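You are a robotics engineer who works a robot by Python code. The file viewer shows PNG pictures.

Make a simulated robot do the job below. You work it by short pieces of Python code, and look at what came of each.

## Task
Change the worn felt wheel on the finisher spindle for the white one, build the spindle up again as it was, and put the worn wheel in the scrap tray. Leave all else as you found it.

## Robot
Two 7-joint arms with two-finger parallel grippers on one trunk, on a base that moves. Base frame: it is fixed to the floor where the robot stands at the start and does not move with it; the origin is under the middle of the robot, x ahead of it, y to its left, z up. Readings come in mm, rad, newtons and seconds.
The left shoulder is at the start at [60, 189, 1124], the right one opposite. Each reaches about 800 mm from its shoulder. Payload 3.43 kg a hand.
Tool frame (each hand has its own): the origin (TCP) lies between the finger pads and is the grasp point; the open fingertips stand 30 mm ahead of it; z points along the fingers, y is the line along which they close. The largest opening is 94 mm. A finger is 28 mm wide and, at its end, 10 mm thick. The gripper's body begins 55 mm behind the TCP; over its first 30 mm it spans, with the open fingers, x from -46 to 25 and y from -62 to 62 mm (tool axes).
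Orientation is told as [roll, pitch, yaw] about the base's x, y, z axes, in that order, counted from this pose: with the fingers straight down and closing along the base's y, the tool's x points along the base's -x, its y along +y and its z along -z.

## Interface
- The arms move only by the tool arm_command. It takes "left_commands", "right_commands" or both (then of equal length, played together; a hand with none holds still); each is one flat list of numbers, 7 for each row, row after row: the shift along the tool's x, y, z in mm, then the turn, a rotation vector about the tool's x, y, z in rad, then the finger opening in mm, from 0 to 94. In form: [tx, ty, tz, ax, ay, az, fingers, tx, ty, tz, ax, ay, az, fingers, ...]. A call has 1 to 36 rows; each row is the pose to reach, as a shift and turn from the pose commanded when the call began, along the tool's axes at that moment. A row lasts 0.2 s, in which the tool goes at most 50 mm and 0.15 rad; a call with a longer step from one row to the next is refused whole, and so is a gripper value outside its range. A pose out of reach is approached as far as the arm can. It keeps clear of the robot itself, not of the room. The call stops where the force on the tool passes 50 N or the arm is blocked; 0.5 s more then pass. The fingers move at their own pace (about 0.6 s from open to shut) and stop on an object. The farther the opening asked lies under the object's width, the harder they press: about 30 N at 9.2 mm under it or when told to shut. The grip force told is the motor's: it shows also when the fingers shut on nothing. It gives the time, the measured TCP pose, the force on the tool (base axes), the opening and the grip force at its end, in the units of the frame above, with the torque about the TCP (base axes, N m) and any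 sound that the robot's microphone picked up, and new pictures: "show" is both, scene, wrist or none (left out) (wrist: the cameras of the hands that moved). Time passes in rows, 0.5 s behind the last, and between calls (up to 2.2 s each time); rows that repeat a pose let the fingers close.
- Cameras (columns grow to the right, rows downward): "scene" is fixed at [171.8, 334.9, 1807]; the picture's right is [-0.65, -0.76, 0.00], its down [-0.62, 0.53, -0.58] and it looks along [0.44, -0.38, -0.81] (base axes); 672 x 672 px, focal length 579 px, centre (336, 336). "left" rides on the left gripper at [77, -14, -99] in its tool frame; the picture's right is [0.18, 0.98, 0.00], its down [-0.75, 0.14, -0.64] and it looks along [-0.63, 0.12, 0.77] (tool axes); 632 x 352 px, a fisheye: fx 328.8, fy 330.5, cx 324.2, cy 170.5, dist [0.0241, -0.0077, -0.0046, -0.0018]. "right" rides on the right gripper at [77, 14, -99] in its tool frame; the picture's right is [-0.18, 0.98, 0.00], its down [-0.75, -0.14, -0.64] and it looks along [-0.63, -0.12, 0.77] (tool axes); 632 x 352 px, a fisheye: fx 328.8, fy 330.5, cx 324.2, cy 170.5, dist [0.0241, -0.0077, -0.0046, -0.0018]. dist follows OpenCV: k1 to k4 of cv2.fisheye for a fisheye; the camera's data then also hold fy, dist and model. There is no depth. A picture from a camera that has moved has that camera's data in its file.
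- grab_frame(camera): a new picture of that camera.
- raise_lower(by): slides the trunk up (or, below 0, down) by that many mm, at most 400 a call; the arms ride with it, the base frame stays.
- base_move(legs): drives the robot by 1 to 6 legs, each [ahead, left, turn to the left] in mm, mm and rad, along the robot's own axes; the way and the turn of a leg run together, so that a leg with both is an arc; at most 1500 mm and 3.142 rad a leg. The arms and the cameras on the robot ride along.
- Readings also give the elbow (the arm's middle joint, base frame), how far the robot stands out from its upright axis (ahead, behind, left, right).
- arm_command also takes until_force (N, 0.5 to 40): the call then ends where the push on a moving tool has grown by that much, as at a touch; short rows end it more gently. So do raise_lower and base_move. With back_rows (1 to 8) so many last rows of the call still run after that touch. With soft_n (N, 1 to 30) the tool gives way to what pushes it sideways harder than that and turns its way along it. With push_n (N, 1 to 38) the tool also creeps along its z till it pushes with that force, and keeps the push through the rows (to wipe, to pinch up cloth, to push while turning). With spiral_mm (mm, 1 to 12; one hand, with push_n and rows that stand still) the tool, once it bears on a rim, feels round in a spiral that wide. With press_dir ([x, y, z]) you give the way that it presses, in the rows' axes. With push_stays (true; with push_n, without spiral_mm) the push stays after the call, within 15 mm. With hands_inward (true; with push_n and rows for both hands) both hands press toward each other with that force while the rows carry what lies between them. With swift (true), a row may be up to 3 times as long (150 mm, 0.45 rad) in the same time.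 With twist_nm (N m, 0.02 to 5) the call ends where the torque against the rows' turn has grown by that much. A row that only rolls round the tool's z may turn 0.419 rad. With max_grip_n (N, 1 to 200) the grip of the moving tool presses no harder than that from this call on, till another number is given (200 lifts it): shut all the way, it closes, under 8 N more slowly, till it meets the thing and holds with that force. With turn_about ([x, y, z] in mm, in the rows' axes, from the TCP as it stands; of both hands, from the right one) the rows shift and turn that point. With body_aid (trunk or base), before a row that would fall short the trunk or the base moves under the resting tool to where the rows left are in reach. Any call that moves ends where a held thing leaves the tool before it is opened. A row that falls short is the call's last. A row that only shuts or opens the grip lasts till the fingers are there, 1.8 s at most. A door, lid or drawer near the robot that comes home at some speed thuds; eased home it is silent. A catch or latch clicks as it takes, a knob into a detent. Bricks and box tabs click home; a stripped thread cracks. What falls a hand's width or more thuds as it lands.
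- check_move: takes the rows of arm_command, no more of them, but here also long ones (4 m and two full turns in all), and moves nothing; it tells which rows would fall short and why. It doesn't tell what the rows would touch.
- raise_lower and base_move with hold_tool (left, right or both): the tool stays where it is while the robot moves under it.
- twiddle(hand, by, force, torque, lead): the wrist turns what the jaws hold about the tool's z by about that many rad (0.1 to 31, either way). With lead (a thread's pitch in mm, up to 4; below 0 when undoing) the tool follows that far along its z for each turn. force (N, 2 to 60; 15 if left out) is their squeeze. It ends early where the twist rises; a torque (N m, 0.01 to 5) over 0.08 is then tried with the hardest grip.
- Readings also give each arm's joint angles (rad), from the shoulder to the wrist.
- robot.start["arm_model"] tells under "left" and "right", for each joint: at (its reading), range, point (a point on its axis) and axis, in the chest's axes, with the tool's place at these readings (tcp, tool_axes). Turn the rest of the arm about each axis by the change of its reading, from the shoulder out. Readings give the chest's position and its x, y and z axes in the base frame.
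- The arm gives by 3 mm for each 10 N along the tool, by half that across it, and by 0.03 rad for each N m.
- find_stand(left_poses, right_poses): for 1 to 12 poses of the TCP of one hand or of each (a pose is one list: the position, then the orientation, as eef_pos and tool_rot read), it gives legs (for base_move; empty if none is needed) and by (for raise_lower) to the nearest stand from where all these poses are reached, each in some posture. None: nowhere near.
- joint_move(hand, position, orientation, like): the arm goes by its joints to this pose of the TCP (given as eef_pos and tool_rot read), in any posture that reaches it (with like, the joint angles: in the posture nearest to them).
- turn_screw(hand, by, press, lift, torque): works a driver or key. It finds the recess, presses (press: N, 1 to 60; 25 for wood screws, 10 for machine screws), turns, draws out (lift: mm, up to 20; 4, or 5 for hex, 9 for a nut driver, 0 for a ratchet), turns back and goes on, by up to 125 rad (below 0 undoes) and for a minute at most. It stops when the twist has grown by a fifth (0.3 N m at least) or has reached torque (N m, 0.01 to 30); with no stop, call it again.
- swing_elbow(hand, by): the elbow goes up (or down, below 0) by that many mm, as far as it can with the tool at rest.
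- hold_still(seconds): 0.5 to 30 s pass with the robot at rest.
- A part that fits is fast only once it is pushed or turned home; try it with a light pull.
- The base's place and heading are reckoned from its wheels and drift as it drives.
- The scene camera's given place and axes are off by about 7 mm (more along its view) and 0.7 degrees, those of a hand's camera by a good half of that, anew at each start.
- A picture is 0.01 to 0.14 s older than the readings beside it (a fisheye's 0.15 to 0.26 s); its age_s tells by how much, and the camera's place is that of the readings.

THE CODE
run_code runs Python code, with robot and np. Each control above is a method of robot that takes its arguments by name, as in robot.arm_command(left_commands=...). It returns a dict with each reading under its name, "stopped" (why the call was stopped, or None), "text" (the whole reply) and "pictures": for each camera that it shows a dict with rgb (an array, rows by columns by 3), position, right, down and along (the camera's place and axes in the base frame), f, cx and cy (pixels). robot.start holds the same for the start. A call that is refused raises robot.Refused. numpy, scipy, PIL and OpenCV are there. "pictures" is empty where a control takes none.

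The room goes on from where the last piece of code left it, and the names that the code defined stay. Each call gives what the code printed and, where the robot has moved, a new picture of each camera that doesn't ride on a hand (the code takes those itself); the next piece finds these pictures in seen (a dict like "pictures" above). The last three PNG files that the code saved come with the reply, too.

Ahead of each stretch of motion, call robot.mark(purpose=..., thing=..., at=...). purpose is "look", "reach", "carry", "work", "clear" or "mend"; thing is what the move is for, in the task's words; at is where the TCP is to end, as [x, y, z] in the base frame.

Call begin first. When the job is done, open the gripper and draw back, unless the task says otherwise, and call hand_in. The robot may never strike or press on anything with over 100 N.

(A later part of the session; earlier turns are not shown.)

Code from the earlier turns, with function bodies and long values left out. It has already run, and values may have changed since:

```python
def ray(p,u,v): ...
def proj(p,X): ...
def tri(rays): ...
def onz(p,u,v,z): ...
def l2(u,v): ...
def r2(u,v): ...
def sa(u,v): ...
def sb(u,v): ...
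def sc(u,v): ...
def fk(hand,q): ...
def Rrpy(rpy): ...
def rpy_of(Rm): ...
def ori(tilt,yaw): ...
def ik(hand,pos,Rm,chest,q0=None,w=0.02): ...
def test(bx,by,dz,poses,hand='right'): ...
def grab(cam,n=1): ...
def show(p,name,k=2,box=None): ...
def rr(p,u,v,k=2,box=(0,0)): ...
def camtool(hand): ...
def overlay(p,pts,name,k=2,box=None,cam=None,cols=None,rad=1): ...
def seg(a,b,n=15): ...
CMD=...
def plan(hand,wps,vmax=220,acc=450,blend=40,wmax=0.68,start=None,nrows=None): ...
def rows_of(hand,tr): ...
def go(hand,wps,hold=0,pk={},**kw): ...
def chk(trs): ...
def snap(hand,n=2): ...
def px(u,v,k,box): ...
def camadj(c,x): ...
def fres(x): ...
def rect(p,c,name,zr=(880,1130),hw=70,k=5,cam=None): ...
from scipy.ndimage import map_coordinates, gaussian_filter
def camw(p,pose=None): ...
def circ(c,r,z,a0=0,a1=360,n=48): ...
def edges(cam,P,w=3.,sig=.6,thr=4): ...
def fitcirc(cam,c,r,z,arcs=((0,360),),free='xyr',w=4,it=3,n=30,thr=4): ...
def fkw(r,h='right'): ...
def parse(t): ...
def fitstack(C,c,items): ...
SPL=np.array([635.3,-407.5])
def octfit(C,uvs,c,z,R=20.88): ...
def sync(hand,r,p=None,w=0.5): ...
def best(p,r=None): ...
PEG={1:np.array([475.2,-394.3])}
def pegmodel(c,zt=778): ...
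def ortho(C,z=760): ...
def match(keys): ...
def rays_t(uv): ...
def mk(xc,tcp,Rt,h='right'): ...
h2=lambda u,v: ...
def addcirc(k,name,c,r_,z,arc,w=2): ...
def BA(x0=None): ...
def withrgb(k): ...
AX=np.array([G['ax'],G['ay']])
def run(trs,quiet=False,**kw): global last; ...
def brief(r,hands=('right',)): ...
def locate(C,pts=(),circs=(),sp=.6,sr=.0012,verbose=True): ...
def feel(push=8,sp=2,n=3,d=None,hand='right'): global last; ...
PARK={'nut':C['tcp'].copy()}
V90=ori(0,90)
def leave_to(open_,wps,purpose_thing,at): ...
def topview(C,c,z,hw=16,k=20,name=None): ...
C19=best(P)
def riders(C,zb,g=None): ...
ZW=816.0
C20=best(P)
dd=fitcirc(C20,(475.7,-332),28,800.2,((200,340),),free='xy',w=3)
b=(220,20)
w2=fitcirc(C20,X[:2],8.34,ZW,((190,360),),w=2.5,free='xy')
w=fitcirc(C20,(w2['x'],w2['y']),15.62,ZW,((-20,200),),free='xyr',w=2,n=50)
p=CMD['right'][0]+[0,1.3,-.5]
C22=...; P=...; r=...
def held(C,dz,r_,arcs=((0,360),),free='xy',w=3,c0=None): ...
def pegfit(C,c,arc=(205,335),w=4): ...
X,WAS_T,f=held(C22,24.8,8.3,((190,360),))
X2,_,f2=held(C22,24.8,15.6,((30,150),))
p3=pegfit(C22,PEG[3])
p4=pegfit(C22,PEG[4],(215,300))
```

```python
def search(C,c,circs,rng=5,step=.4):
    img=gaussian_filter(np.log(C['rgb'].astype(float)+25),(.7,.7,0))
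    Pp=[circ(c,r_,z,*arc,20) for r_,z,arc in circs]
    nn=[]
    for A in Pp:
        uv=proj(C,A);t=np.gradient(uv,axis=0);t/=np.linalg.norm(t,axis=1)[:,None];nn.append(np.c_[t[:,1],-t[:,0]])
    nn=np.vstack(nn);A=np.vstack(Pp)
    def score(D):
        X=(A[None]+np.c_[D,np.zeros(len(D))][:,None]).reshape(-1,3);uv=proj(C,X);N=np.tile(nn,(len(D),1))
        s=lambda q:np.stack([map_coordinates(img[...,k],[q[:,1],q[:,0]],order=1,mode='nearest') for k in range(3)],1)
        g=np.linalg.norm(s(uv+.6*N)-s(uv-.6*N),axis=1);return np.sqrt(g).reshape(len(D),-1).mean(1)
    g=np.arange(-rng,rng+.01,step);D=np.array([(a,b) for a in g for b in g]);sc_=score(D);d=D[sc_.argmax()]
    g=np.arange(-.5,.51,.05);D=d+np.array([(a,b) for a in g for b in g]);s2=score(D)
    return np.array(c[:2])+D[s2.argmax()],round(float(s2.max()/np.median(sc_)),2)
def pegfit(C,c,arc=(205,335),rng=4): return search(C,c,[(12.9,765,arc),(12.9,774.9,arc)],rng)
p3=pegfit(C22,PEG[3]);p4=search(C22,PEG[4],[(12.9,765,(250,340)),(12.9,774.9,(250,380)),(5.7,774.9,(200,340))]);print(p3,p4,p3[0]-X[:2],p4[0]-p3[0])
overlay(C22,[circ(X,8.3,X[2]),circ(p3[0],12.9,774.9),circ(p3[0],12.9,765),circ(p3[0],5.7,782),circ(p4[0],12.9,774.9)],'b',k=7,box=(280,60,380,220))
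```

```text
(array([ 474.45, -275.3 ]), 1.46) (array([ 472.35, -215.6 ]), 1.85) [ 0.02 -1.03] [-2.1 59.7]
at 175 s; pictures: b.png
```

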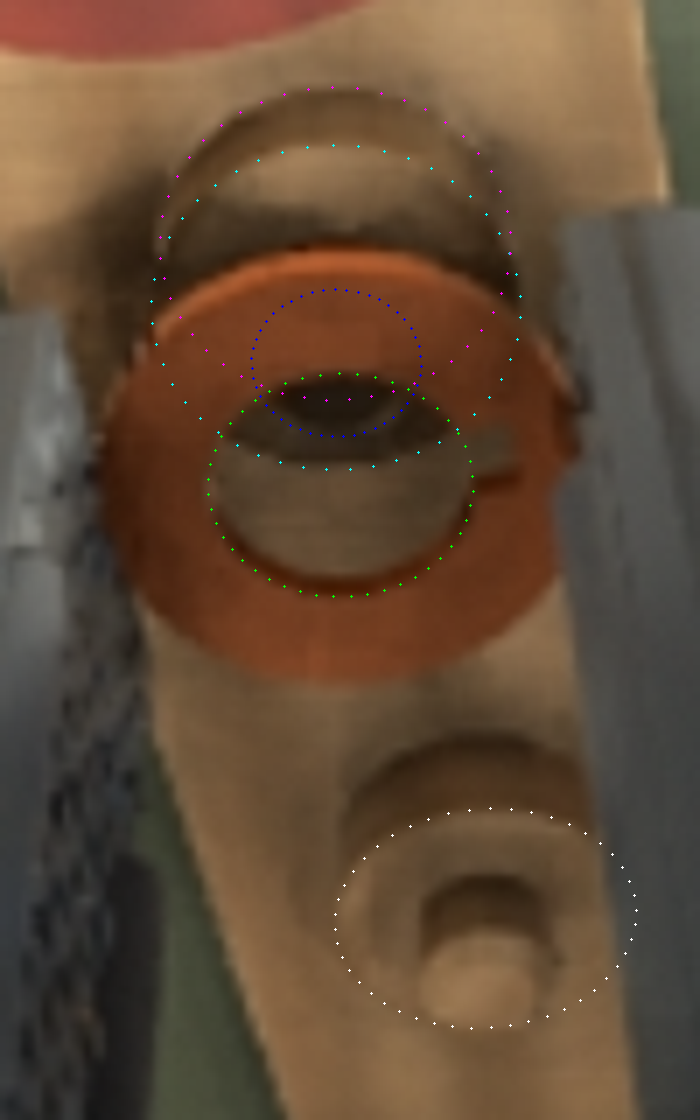

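```python
p=CMD['right'][0].copy()
r=go('right',[dict(p=[p[0],p[1]-.3,807],v=25,b=0),dict(p=[p[0],p[1]-.3,799.5],v=9)],until_force=2.5)
P=snap('right',2);C23=best(P);show(P,'a',k=5,box=(220,20,440,230));print(C23['tcp'],CMD['right'][0])
```

```text
right t 176.5 pos [474.9, -273.4, 803.4] err [ 1.45 -0.5   0.  ] rerr [ 1. -2. -1.] F [0.2, 1.1, -0.3] T [0.04, -0.03, -0.01] w 30.0 gf 19.0
  > stopped in row 7 (right hand): the force on the tool changed by as much as was asked; the commanded pose now lies on the row's line, as far along as the tool got
[ 473.93 -273.57  803.07] [ 473.45 -272.9   803.4 ]
at 177 s; pictures: scene, a.png
```

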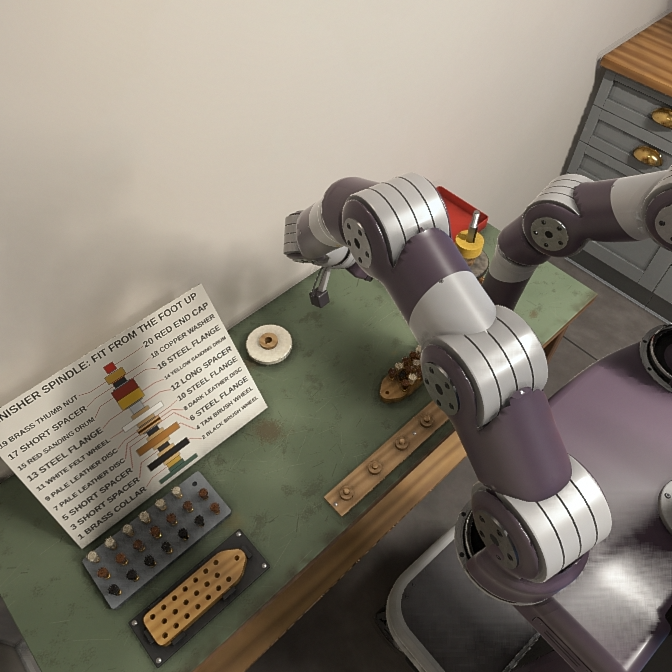

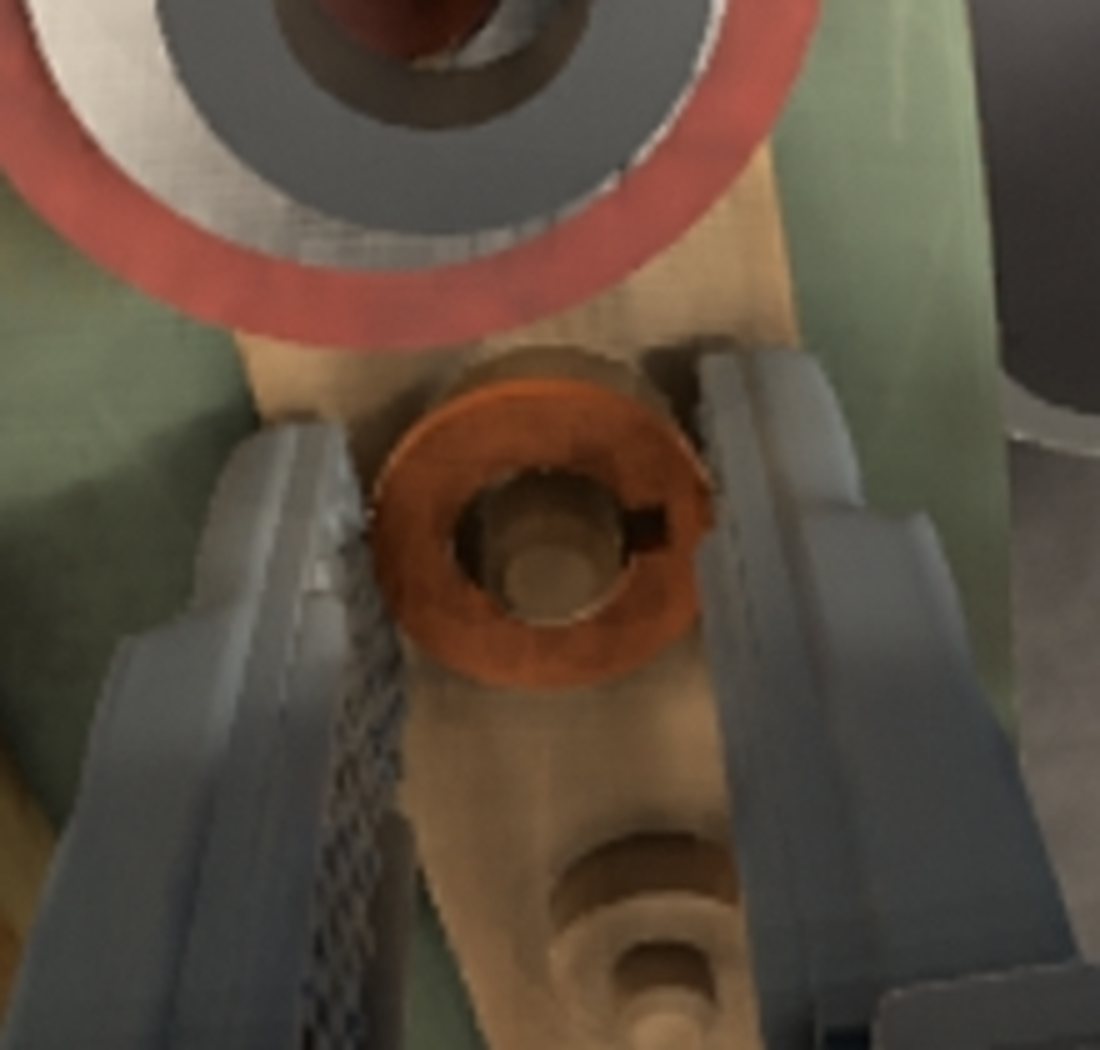

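```python
PARK['washer']=CMD['right'][0].copy()
sp=search(C23,(469.8,-331.3),[(14,814.2,(10,170)),(8.2,814.2,(20,160))],3);print(sp)
t=CMD['right'][0][:2]+sp[0]-C23['tcp'][:2];print(t)
p0=CMD['right'][0].copy()
robot.mark(purpose='mend',thing='short spacer that slid on the red drum',at=[*sp[0],835])
tr=[(p0,V90,42.)]
tr+=plan('right',[dict(p=[*p0[:2],858],b=22),dict(p=[*t,858],b=12),dict(p=[*t,835.5],g=40,v=80)],start=tr[-1],vmax=150,acc=350)
print([(np.round(a[0],0).tolist()) for a in tr])
r=run({'right':tr})
P=snap('right',3);C24=best(P);show(P,'a',k=5,box=(220,20,440,230))
sp=search(C24,sp[0],[(14,814.2,(0,360)),(8.2,814.2,(190,350))],4);print(sp,sp[0]-C24['tcp'][:2],C24['tcp'])
```

```text
(array([ 469.65, -331.9 ]), 2.75)
[ 469.17 -331.23]
[[473.0, -273.0, 803.0], [473.0, -273.0, 810.0], [473.0, -273.0, 828.0], [473.0, -280.0, 854.0], [471.0, -307.0, 858.0], [469.0, -328.0, 855.0], [469.0, -331.0, 842.0], [469.0, -331.0, 836.0]]
right t 178.9 pos [469.8, -333.3, 834.9] err [ 0.63 -2.07 -0.6 ] rerr [-3. -0.  0.] F [-0.7, 0.9, 0.5] T [0.06, -0.01, -0.03] w 40.3 gf 0.1
(array([ 469.45, -332.5 ]), 1.75) [0.49 0.21] [ 468.96 -332.71  834.98]
at 179 s; pictures: scene, a.png
```

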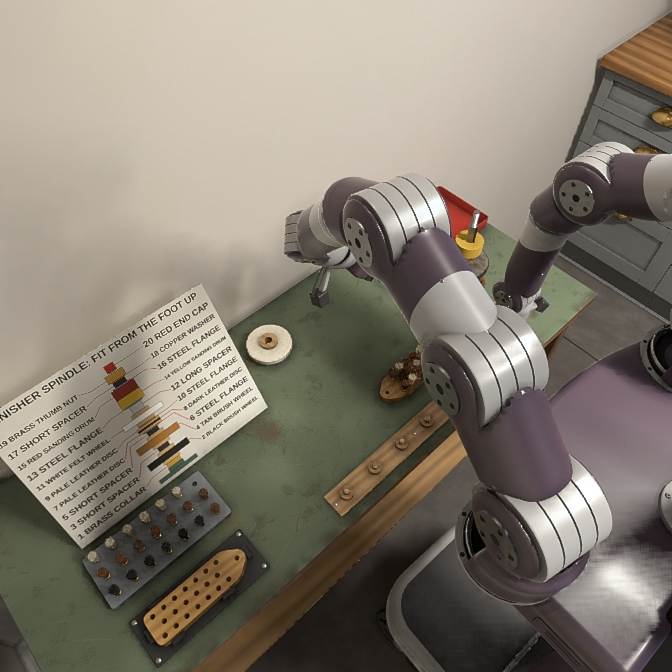

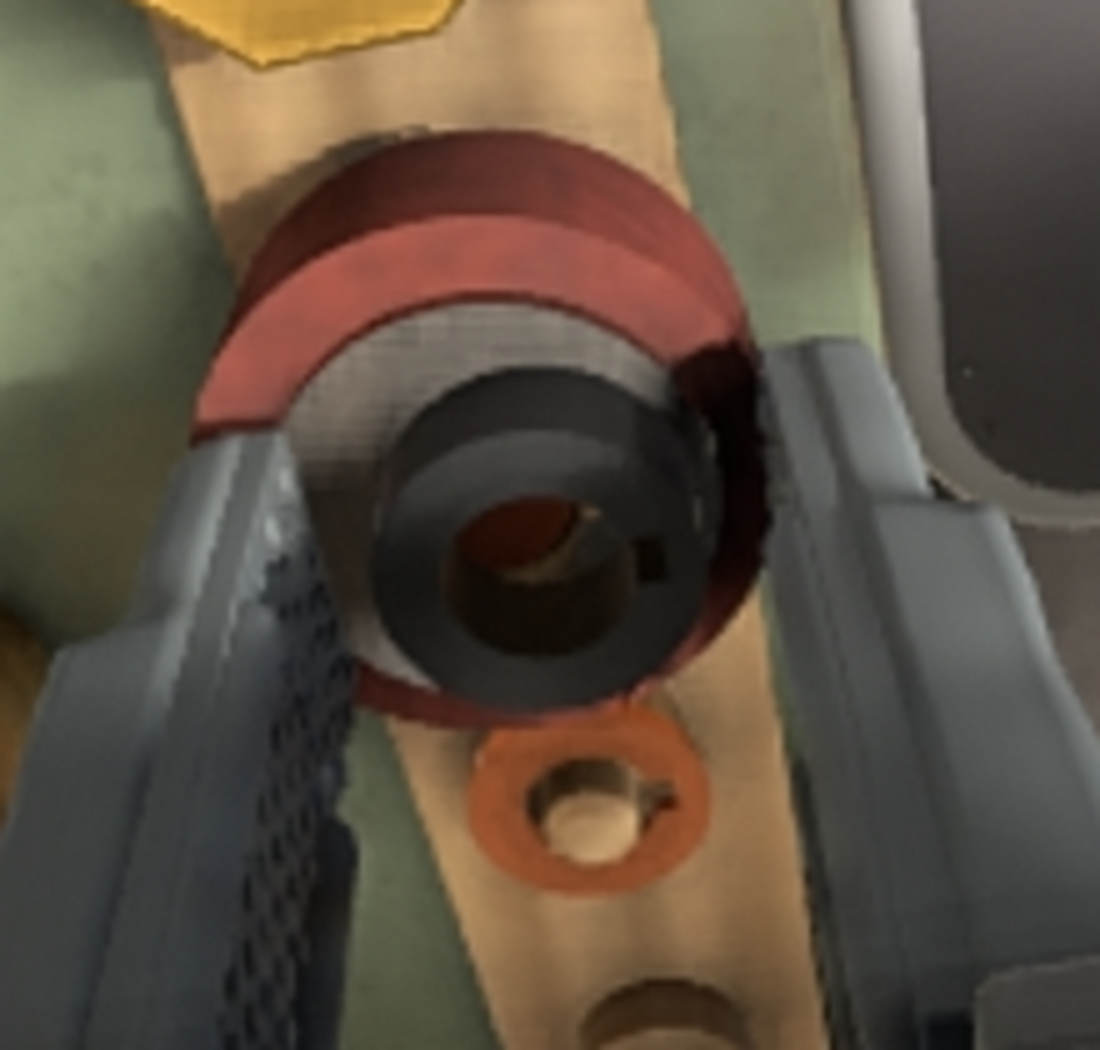

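```python
p=CMD['right'][0]+[.3,0,0]
r=run({'right':[(p,V90,33.),(p,V90,21.)]})
if 26<r['right_gripper_width']<29.5:
    robot.mark(purpose='mend',thing='short spacer',at=[*PEG[4],808])
    r=go('right',[dict(p=p+[0,0,16],v=60,b=8),dict(p=[*PEG[4],p[2]+14],b=25),dict(p=[*PEG[4],826])],pk=dict(vmax=160,acc=350))
    P=snap('right',2);C25=best(P);print(C25['tcp'])
    zs=C25['tcp'][2]-21
    sp=search(C25,C25['tcp'][:2],[(14,zs,(20,160)),(14,zs,(200,340)),(8.2,zs,(190,350))],3);p4=pegfit(C25,PEG[4],(225,315));print(sp,p4,p4[0]-sp[0])
    p5=search(C25,(469,-151),[(12.9,765,(250,340)),(12.9,774.9,(250,380)),(5.7,774.9,(200,340))],6);print(p5,p5[0]-p4[0])
    overlay(C25,[circ(sp[0],14,zs),circ(p4[0],12.9,765),circ(p4[0],12.9,774.9),circ(p5[0],12.9,774.9)],'a',k=5,box=(220,20,440,240))
```

```text
right t 180.1 pos [470.9, -333.3, 835.6] err [ 1.43 -2.07  0.1 ] rerr [-1.  1. -1.] F [0.0, 0.5, 0.7] T [-0.01, 0.02, -0.01] w 27.8 gf 21.3
right t 182.1 pos [471.7, -211.7, 827.0] err [0.4  0.35 1.  ] rerr [-1.  1. -1.] F [-0.7, 0.2, 1.0] T [0.0, -0.01, -0.03] w 27.8 gf 20.8
[ 470.83 -212.04  826.46]
(array([ 471.28, -211.99]), 1.98) (array([ 471.5, -214.8]), 1.98) [ 0.22 -2.81]
(array([ 469.65, -155.35]), 1.58) [-1.85 59.45]
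at 182 s; pictures: scene, a.png
```

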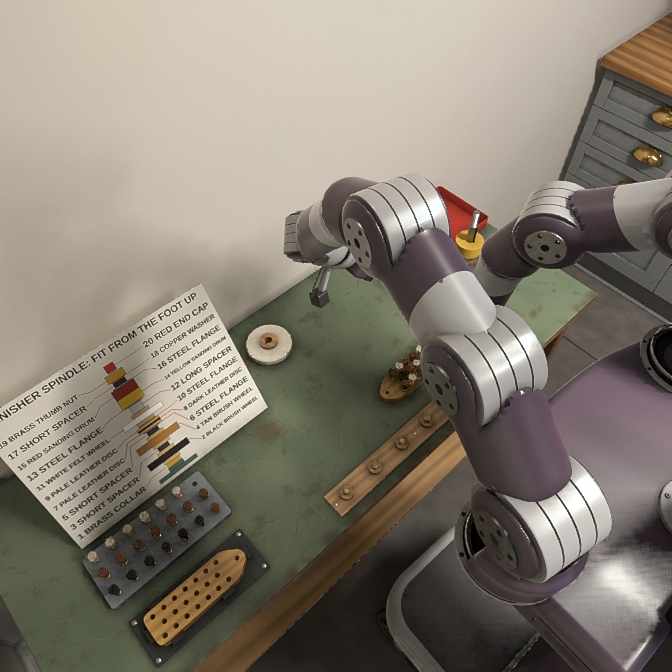

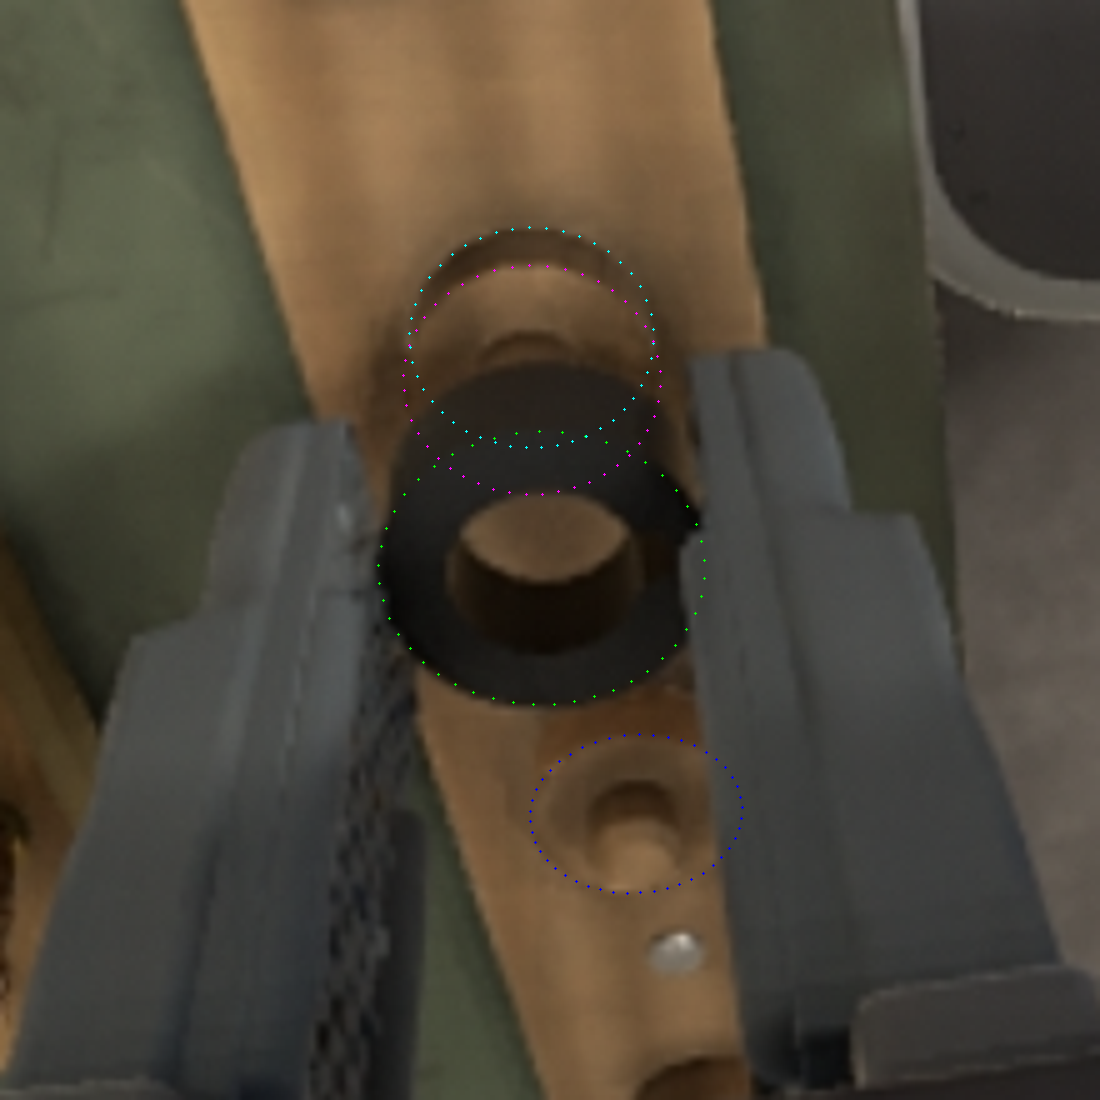

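```python
PEG[4]=np.array([471.4,-213.8]);PEG[5]=np.array([469.3,-153.9]);PEG[3]=np.array([473.5,-273.6])
p=CMD['right'][0].copy()
r=go('right',[dict(p=[p[0]+.2,p[1]-2.1,818],v=25,b=0),dict(p=[p[0]+.2,p[1]-2.1,811],v=25,b=0),dict(p=[p[0]+.2,p[1]-2.1,804],v=9)],until_force=2.5)
P=snap('right',2);C26=best(P);show(P,'a',k=5,box=(220,20,440,230));print(C26['tcp'],CMD['right'][0])
```

```text
right t 184.0 pos [471.0, -214.5, 809.2] err [-0.5  -0.35  0.  ] rerr [-3.  1. -1.] F [0.1, 0.6, -0.1] T [-0.04, 0.0, 0.0] w 27.8 gf 21.0
  > stopped in row 7 (right hand): the force on the tool changed by as much as was asked; the commanded pose now lies on the row's line, as far along as the tool got
[ 470.64 -214.45  809.1 ] [ 471.5  -214.15  809.2 ]
at 184 s; pictures: scene, a.png
```

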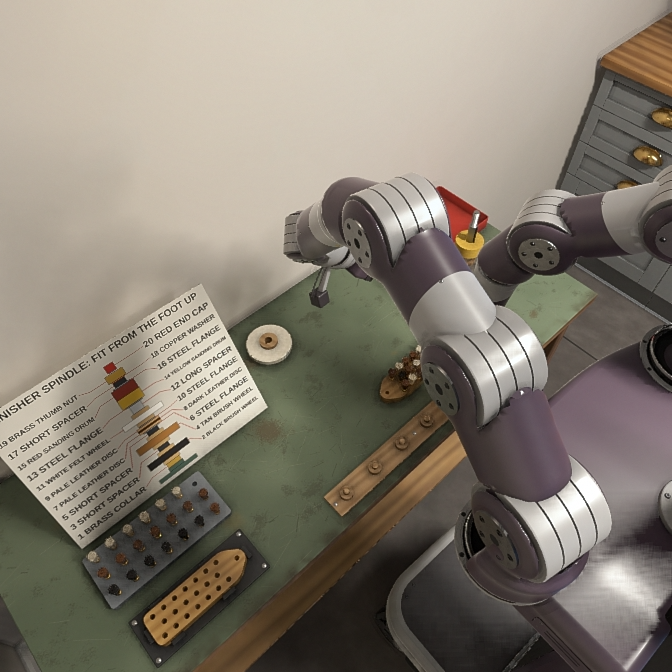

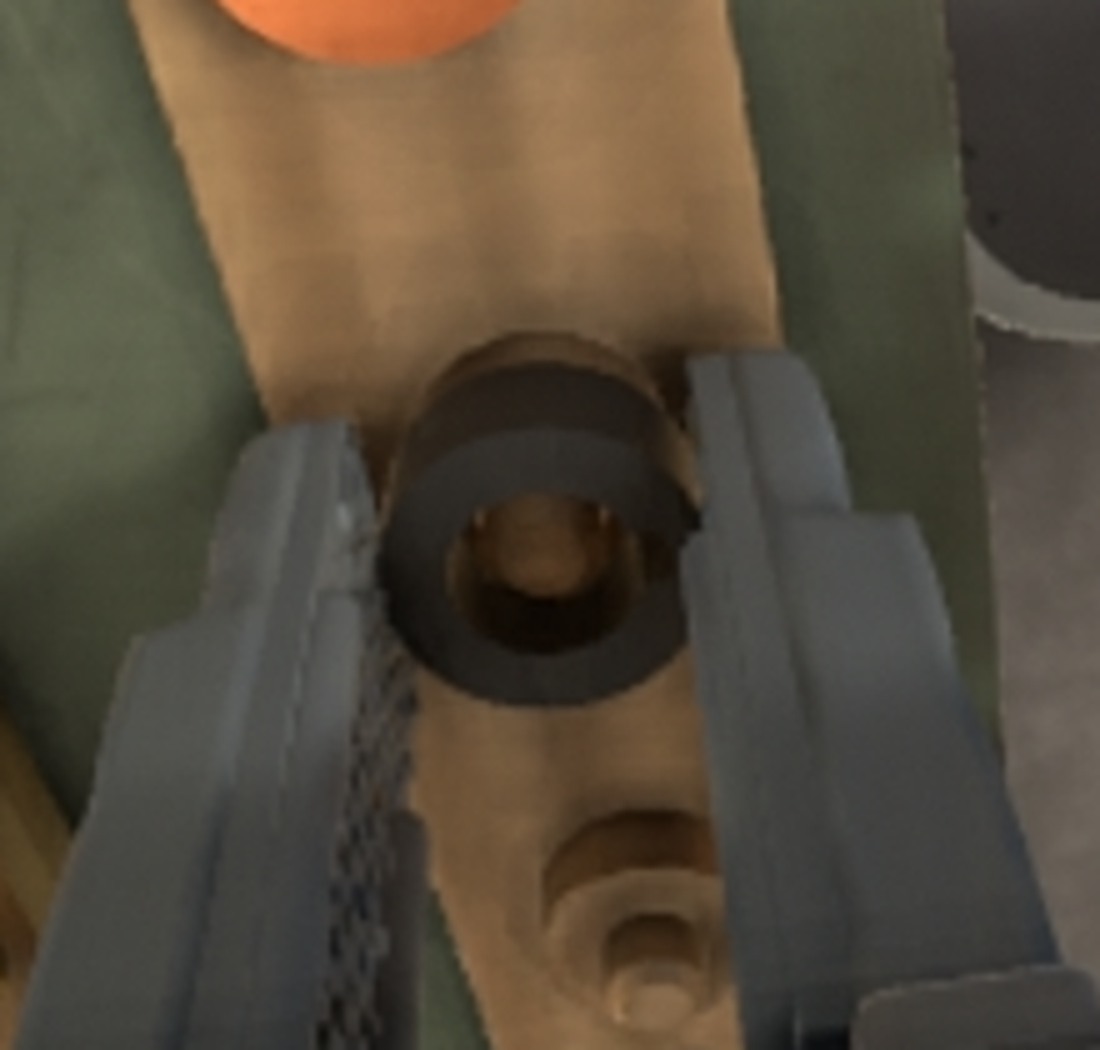

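```python
PARK['spacer']=CMD['right'][0].copy()
p0=CMD['right'][0].copy()
robot.mark(purpose='reach',thing='yellow sanding drum',at=[*AX,1012])
tr=[(p0,V90,40.)]
tr+=plan('right',[dict(p=[*p0[:2],1135],g=50,b=150),dict(p=[*AX,1135],g=68,b=32),dict(p=[*AX,1040],g=68,b=0),dict(p=[*AX,1015],g=66,v=60)],start=tr[-1])
print([(np.round(a[0],0).tolist()) for a in tr]);chk({'right':tr})
r=run({'right':tr})
PL=snap('left');P=snap('right',2);C27=best(P)
y=search(C27,AX,[(28,989.2,(200,340)),(28,964.2,(225,315))],4);print(y,y[0]-C27['tcp'][:2],C27['tcp'])
_=rect(PL,SPL,'b',zr=(920,1100),k=6,hw=55);show(P,'a',k=5,box=(220,20,440,230))
```

```text
[[472.0, -214.0, 809.0], [472.0, -214.0, 817.0], [472.0, -214.0, 842.0], [472.0, -214.0, 882.0], [472.0, -214.0, 924.0], [472.0, -214.0, 966.0], [472.0, -215.0, 1008.0], [476.0, -220.0, 1049.0], [487.0, -233.0, 1087.0], [506.0, -255.0, 1117.0], [531.0, -285.0, 1132.0], [558.0, -317.0, 1135.0], [585.0, -349.0, 1135.0], [612.0, -382.0, 1135.0], [633.0, -407.0, 1115.0], [634.0, -408.0, 1075.0], [634.0, -408.0, 1047.0], [634.0, -408.0, 1034.0], [634.0, -408.0, 1022.0], [634.0, -408.0, 1015.0]]
every row is in reach
right t 188.7 pos [633.5, -408.4, 1016.1] err [-0.4  -0.27  1.1 ] rerr [-2. -2.  5.] F [0.6, 0.2, 0.8] T [0.04, 0.03, 0.02] w 65.7 gf 0.0
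(array([ 633.6 , -408.58]), 2.23) [ 0.31 -0.12] [ 633.29 -408.46 1015.74]
at 189 s; pictures: scene, b.png, a.png
```

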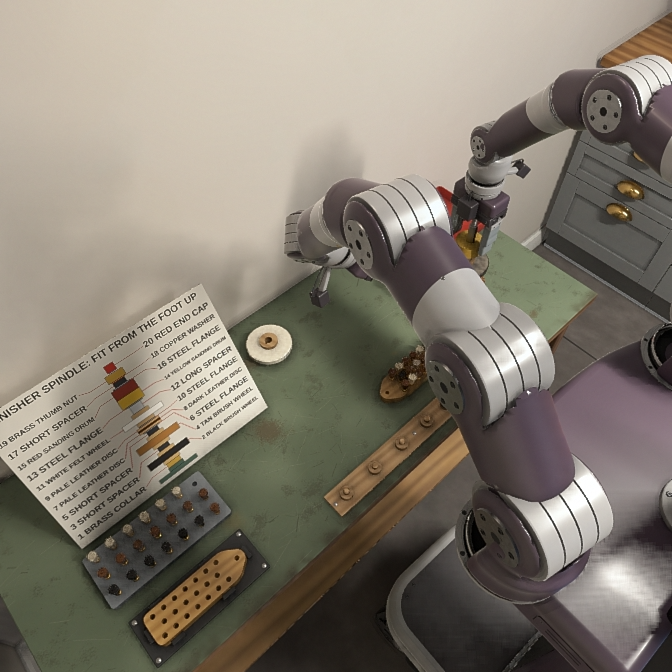

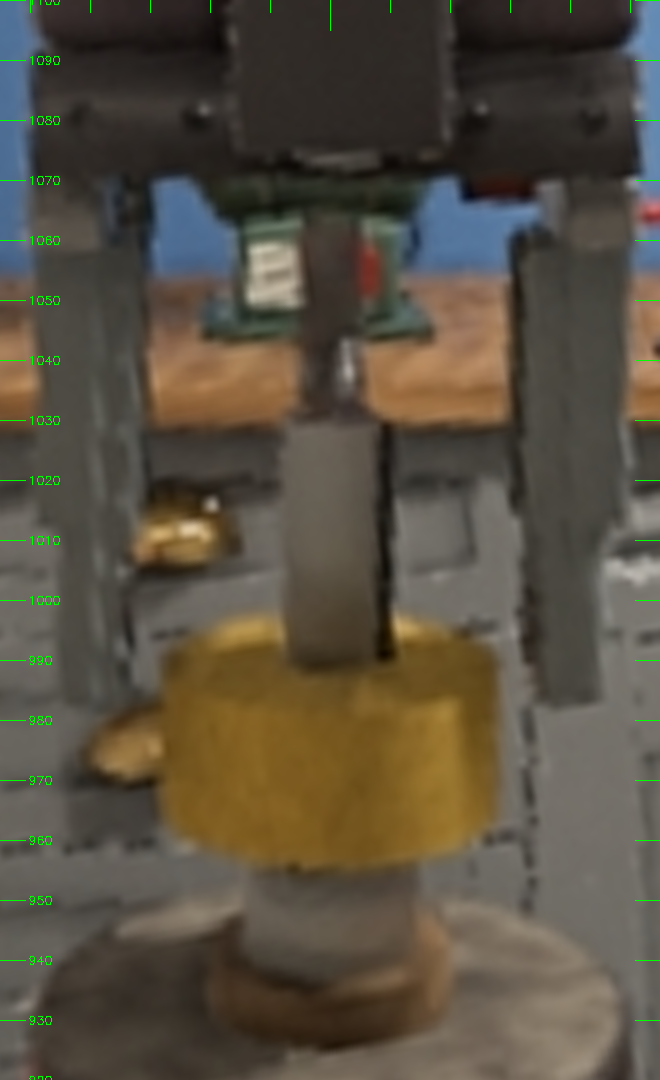

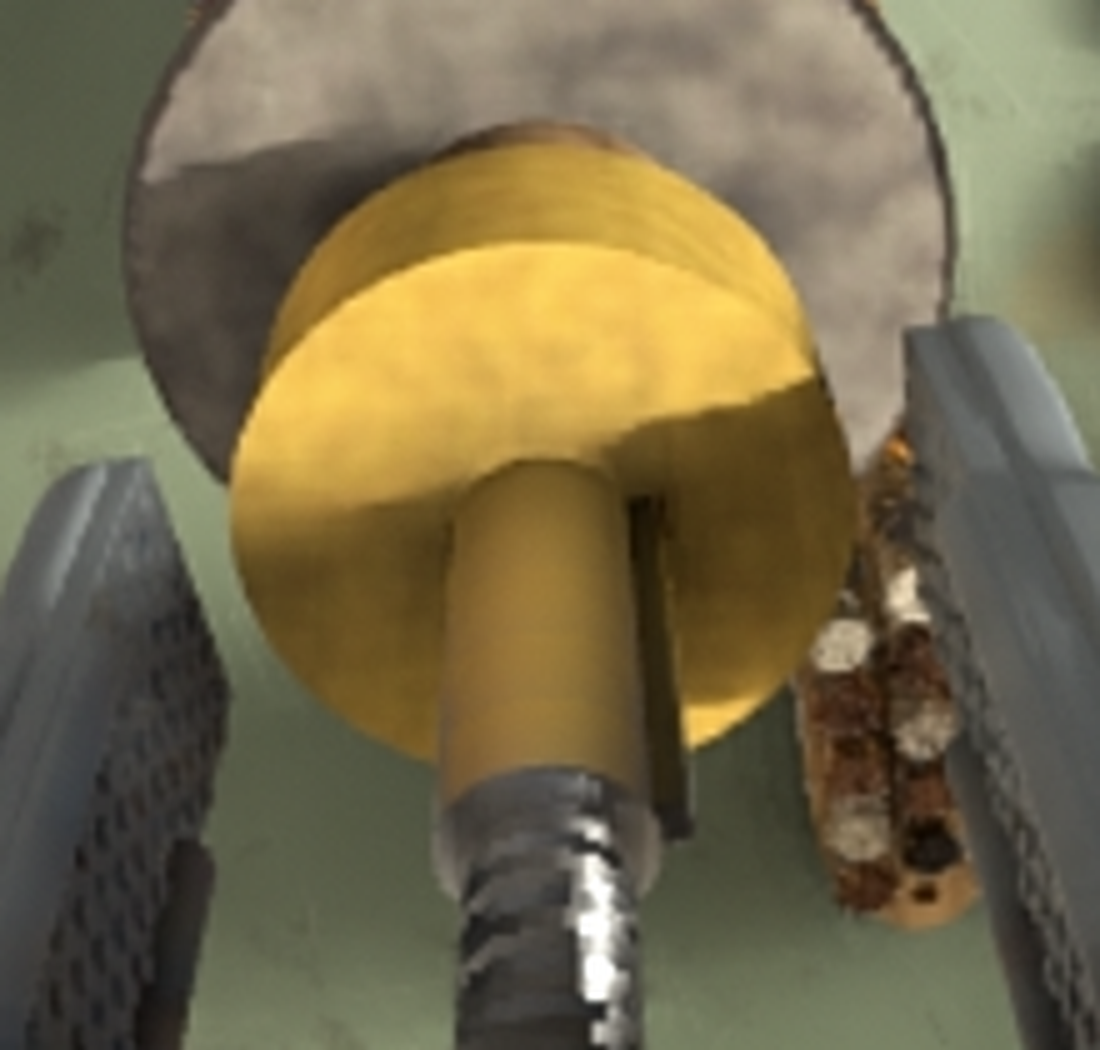

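```python
p=CMD['right'][0]+[.2,0,-3.5]
r=run({'right':[(p,V90,62.),(p,V90,46.)]})
P=snap('right',2);C28=best(P)
y=search(C28,AX,[(28,989.2,(215,325)),(28,964.2,(225,315))],3);print(y,y[0]-C28['tcp'][:2],C28['tcp'])
YEL_B=C28['Rt'].T@(np.array([*y[0],964.2])-C28['tcp']);print(YEL_B)
if 54<r['right_gripper_width']<57 and np.linalg.norm(r['right_contact_force'])<6:
    robot.mark(purpose='carry',thing='yellow sanding drum',at=[*AX,1125])
    r=go('right',[dict(p=p+[0,0,113],v=60)],pk=dict(acc=200))
    PL=snap('left');P=snap('right',2);C29=best(P)
    _=rect(PL,SPL,'b',zr=(900,1120),k=5,hw=60);show(P,'a',k=5,box=(220,0,440,210))
```

```text
right t 189.5 pos [633.6, -407.7, 1012.4] err [-0.5   0.43  0.9 ] rerr [0. 0. 5.] F [0.4, -1.6, 0.0] T [-0.01, -0.02, 0.02] w 55.1 gf 28.8
(array([ 632.4 , -408.13]), 2.02) [-0.48 -0.15] [ 632.88 -407.98 1012.07]
[ 0.15  0.49 47.87]
right t 192.3 pos [633.5, -410.2, 1124.1] err [-0.6  -2.07 -0.4 ] rerr [0. 0. 5.] F [-0.3, 0.6, -1.3] T [0.0, 0.01, -0.03] w 55.1 gf 28.6
at 192 s; pictures: scene, b.png, a.png
```

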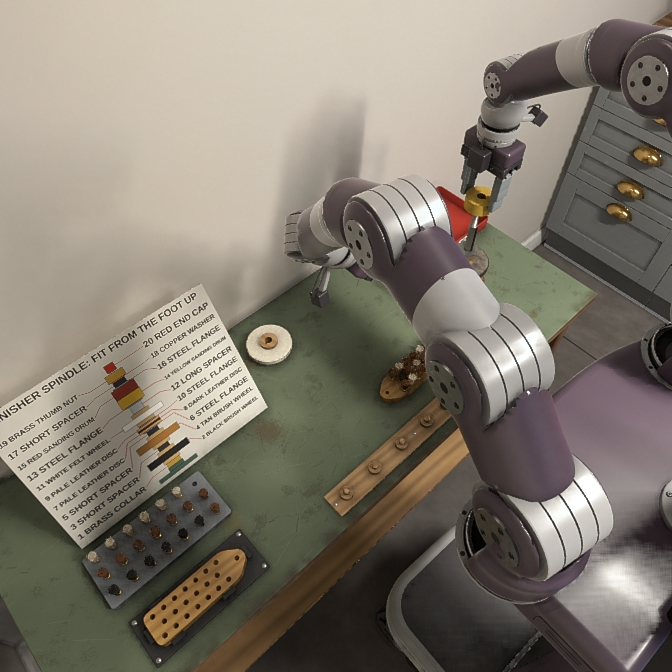

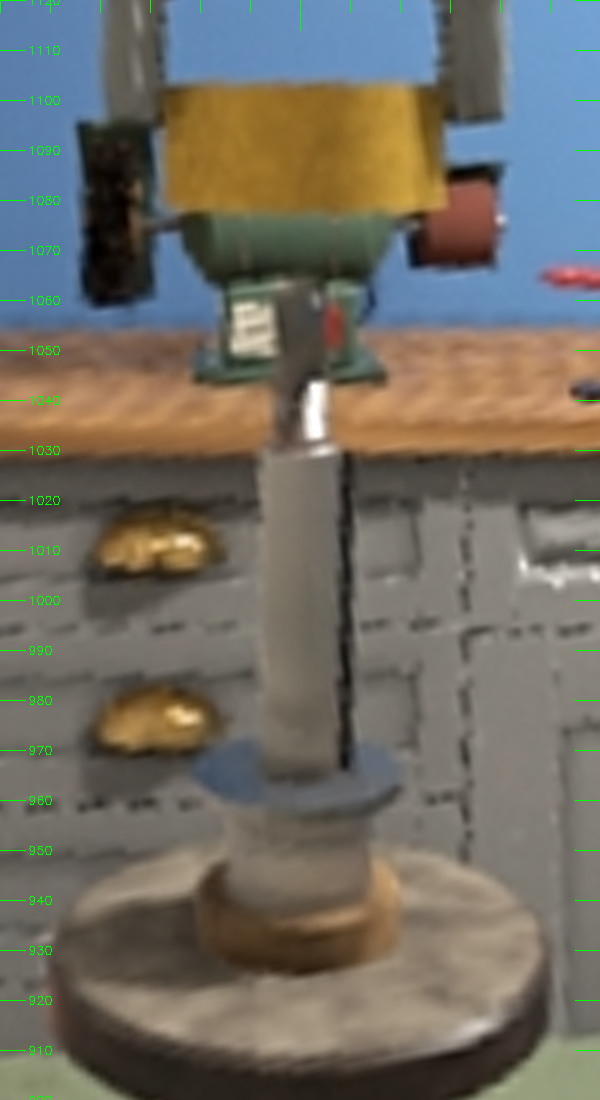

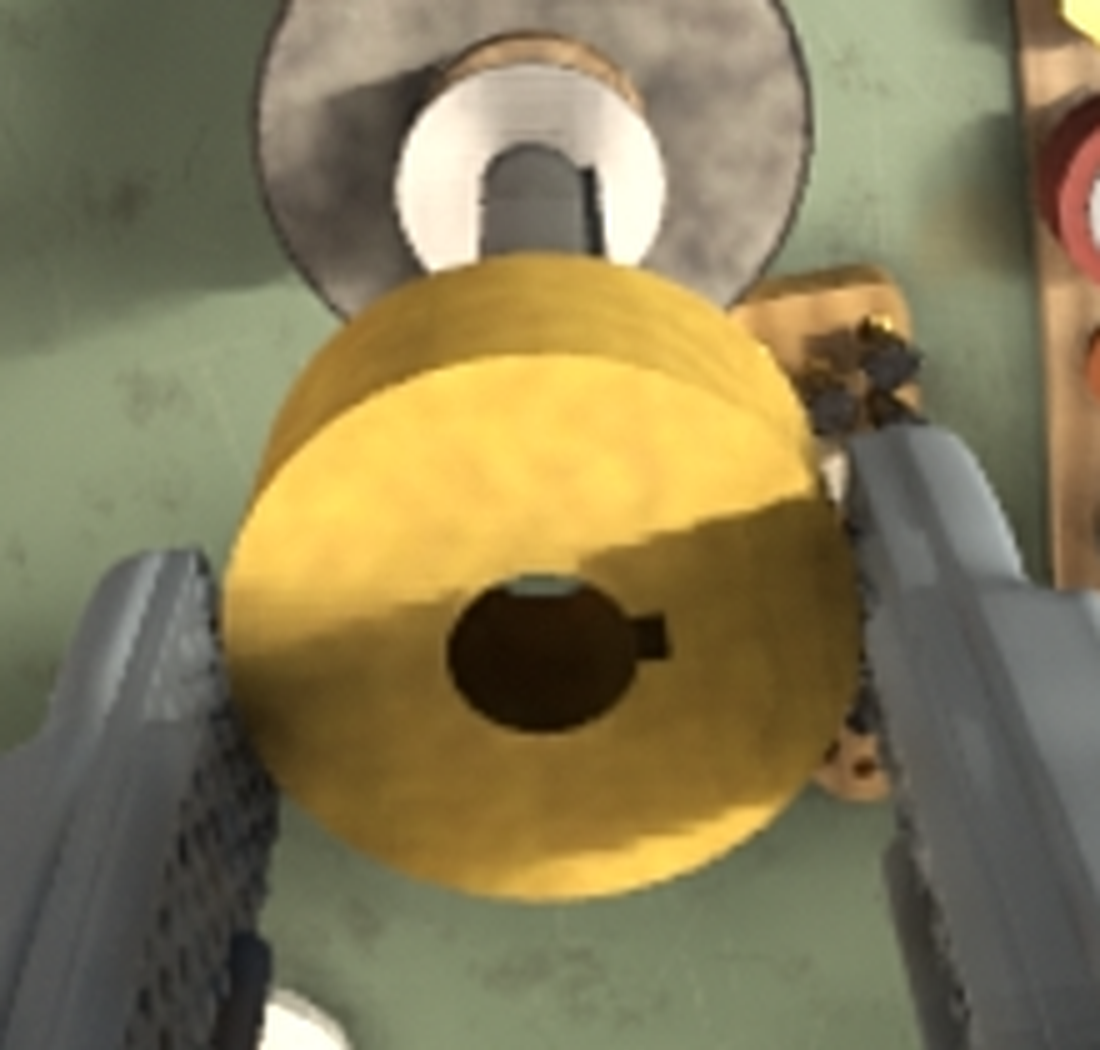

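```python
YEL_B[2]=47.0
robot.mark(purpose='carry',thing='yellow sanding drum',at=[*PEG[5],822])
tgt=PEG[5]-(V90@YEL_B)[:2]
tr=plan('right',[dict(p=[530,-330,1110],b=70),dict(p=[*tgt,960],b=90),dict(p=[*tgt,840])],vmax=200,acc=350);print([(np.round(a[0],0).tolist()) for a in tr]);chk({'right':tr})
r=run({'right':tr})
P=snap('right',2);C30=best(P);print(C30['tcp'],C30['tcp']+C30['Rt']@YEL_B,PEG[5])
s4=search(C30,PEG[4],[(14,787.2,(20,160)),(8.2,787.2,(20,160))],4);print(s4)
show(P,'a',k=4,box=(200,0,470,260))
```

```text
[[629.0, -404.0, 1124.0], [613.0, -392.0, 1122.0], [586.0, -372.0, 1118.0], [557.0, -347.0, 1111.0], [534.0, -320.0, 1096.0], [517.0, -291.0, 1076.0], [507.0, -262.0, 1052.0], [497.0, -233.0, 1028.0], [487.0, -205.0, 1002.0], [479.0, -182.0, 972.0], [474.0, -165.0, 938.0], [470.0, -156.0, 900.0], [470.0, -154.0, 867.0], [470.0, -154.0, 847.0], [470.0, -154.0, 840.0]]
every row is in reach
right t 195.8 pos [469.8, -153.3, 838.9] err [ 0.01  0.45 -1.1 ] rerr [-2. -3.  4.] F [0.1, 0.0, -0.3] T [-0.02, 0.03, 0.01] w 55.1 gf 29.2
[ 469.83 -153.23  838.34] [ 469.49 -153.46  791.34] [ 469.3 -153.9]
(array([ 470.9, -214. ]), 1.46)
at 196 s; pictures: scene, a.png
```

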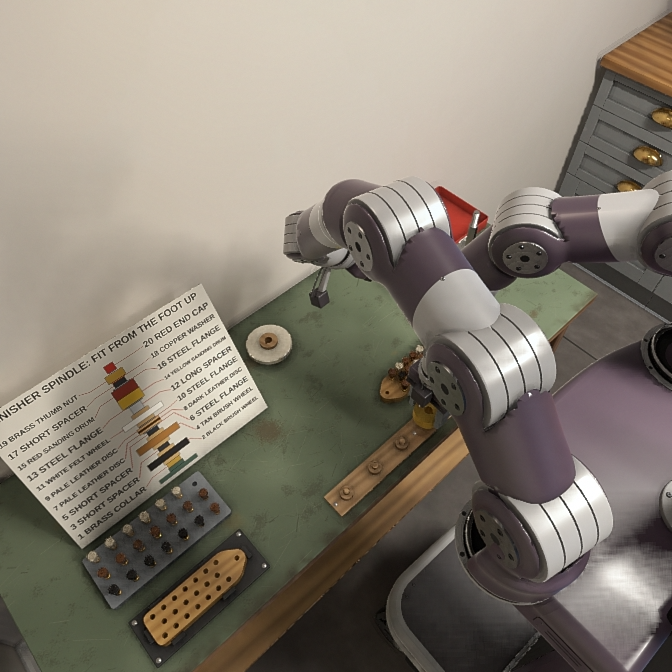

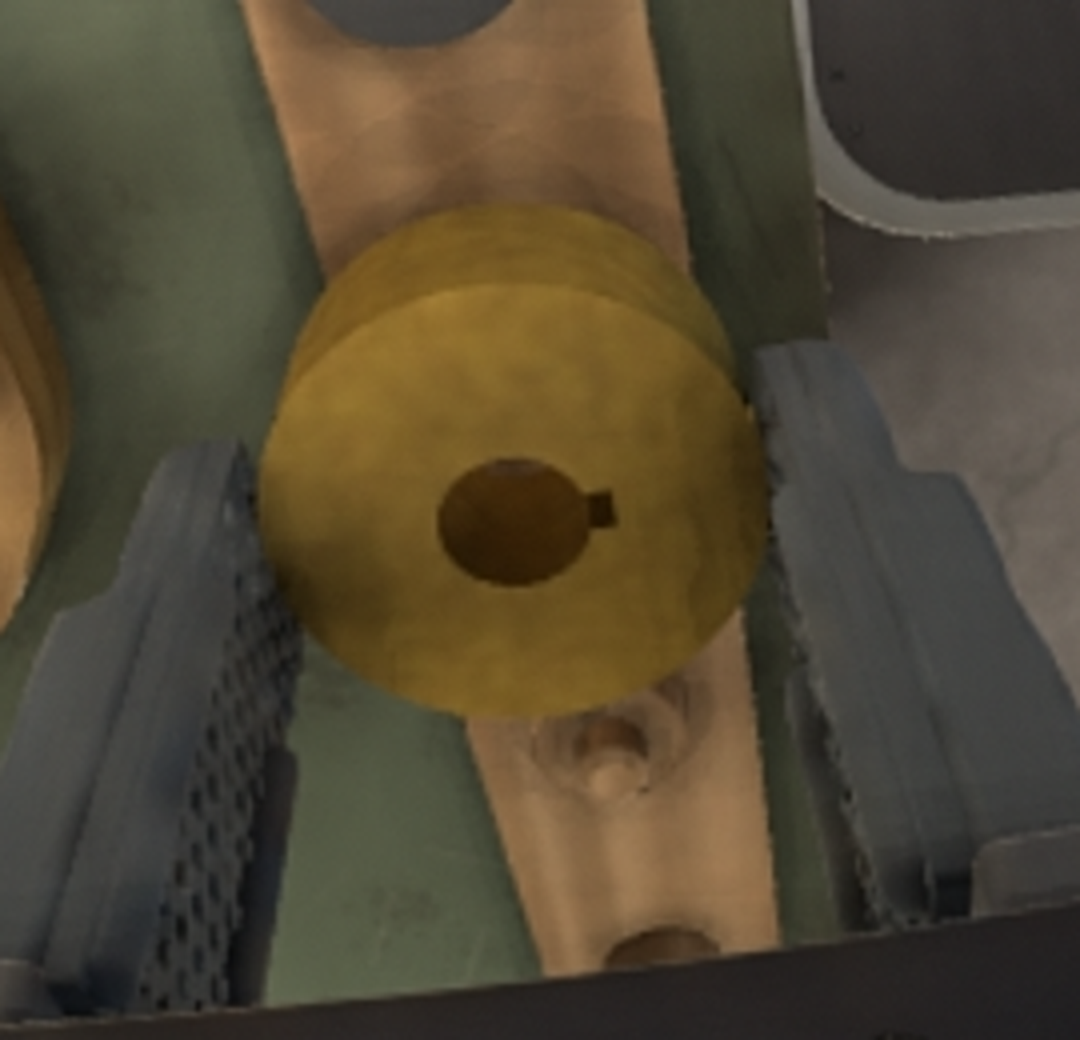

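```python
p=CMD['right'][0].copy()
r=go('right',[dict(p=[p[0]-.2,p[1],826],v=25,b=0),dict(p=[p[0]-.2,p[1],818],v=9)],until_force=2.5)
P=snap('right',3);C31=best(P);print(C31['tcp'],CMD['right'][0])
for CC in (C30,C31):
    print(search(CC,(466.7,-79.5),[(5.7,774.9,(200,340)),(12.9,774.9,(0,180))],5),search(CC,(464,-5),[(12.9,765,(230,320))],6))
show(P,'a',k=4,box=(200,0,470,260))
```

```text
right t 197.6 pos [467.7, -153.4, 822.5] err [-1.89  0.35  0.  ] rerr [-2. -3.  4.] F [-0.9, -0.3, -0.3] T [-0.01, 0.01, 0.01] w 55.1 gf 28.9
  > stopped in row 7 (right hand): the force on the tool changed by as much as was asked; the commanded pose now lies on the row's line, as far along as the tool got
[ 468.04 -153.15  821.97] [ 469.59 -153.75  822.5 ]
(array([466.6 , -76.55]), 1.44) (array([463.6,  -8.9]), 1.93)
(array([466.7 , -82.25]), 1.67) (array([458.5,  -9.4]), 1.45)
at 198 s; pictures: scene, a.png
```

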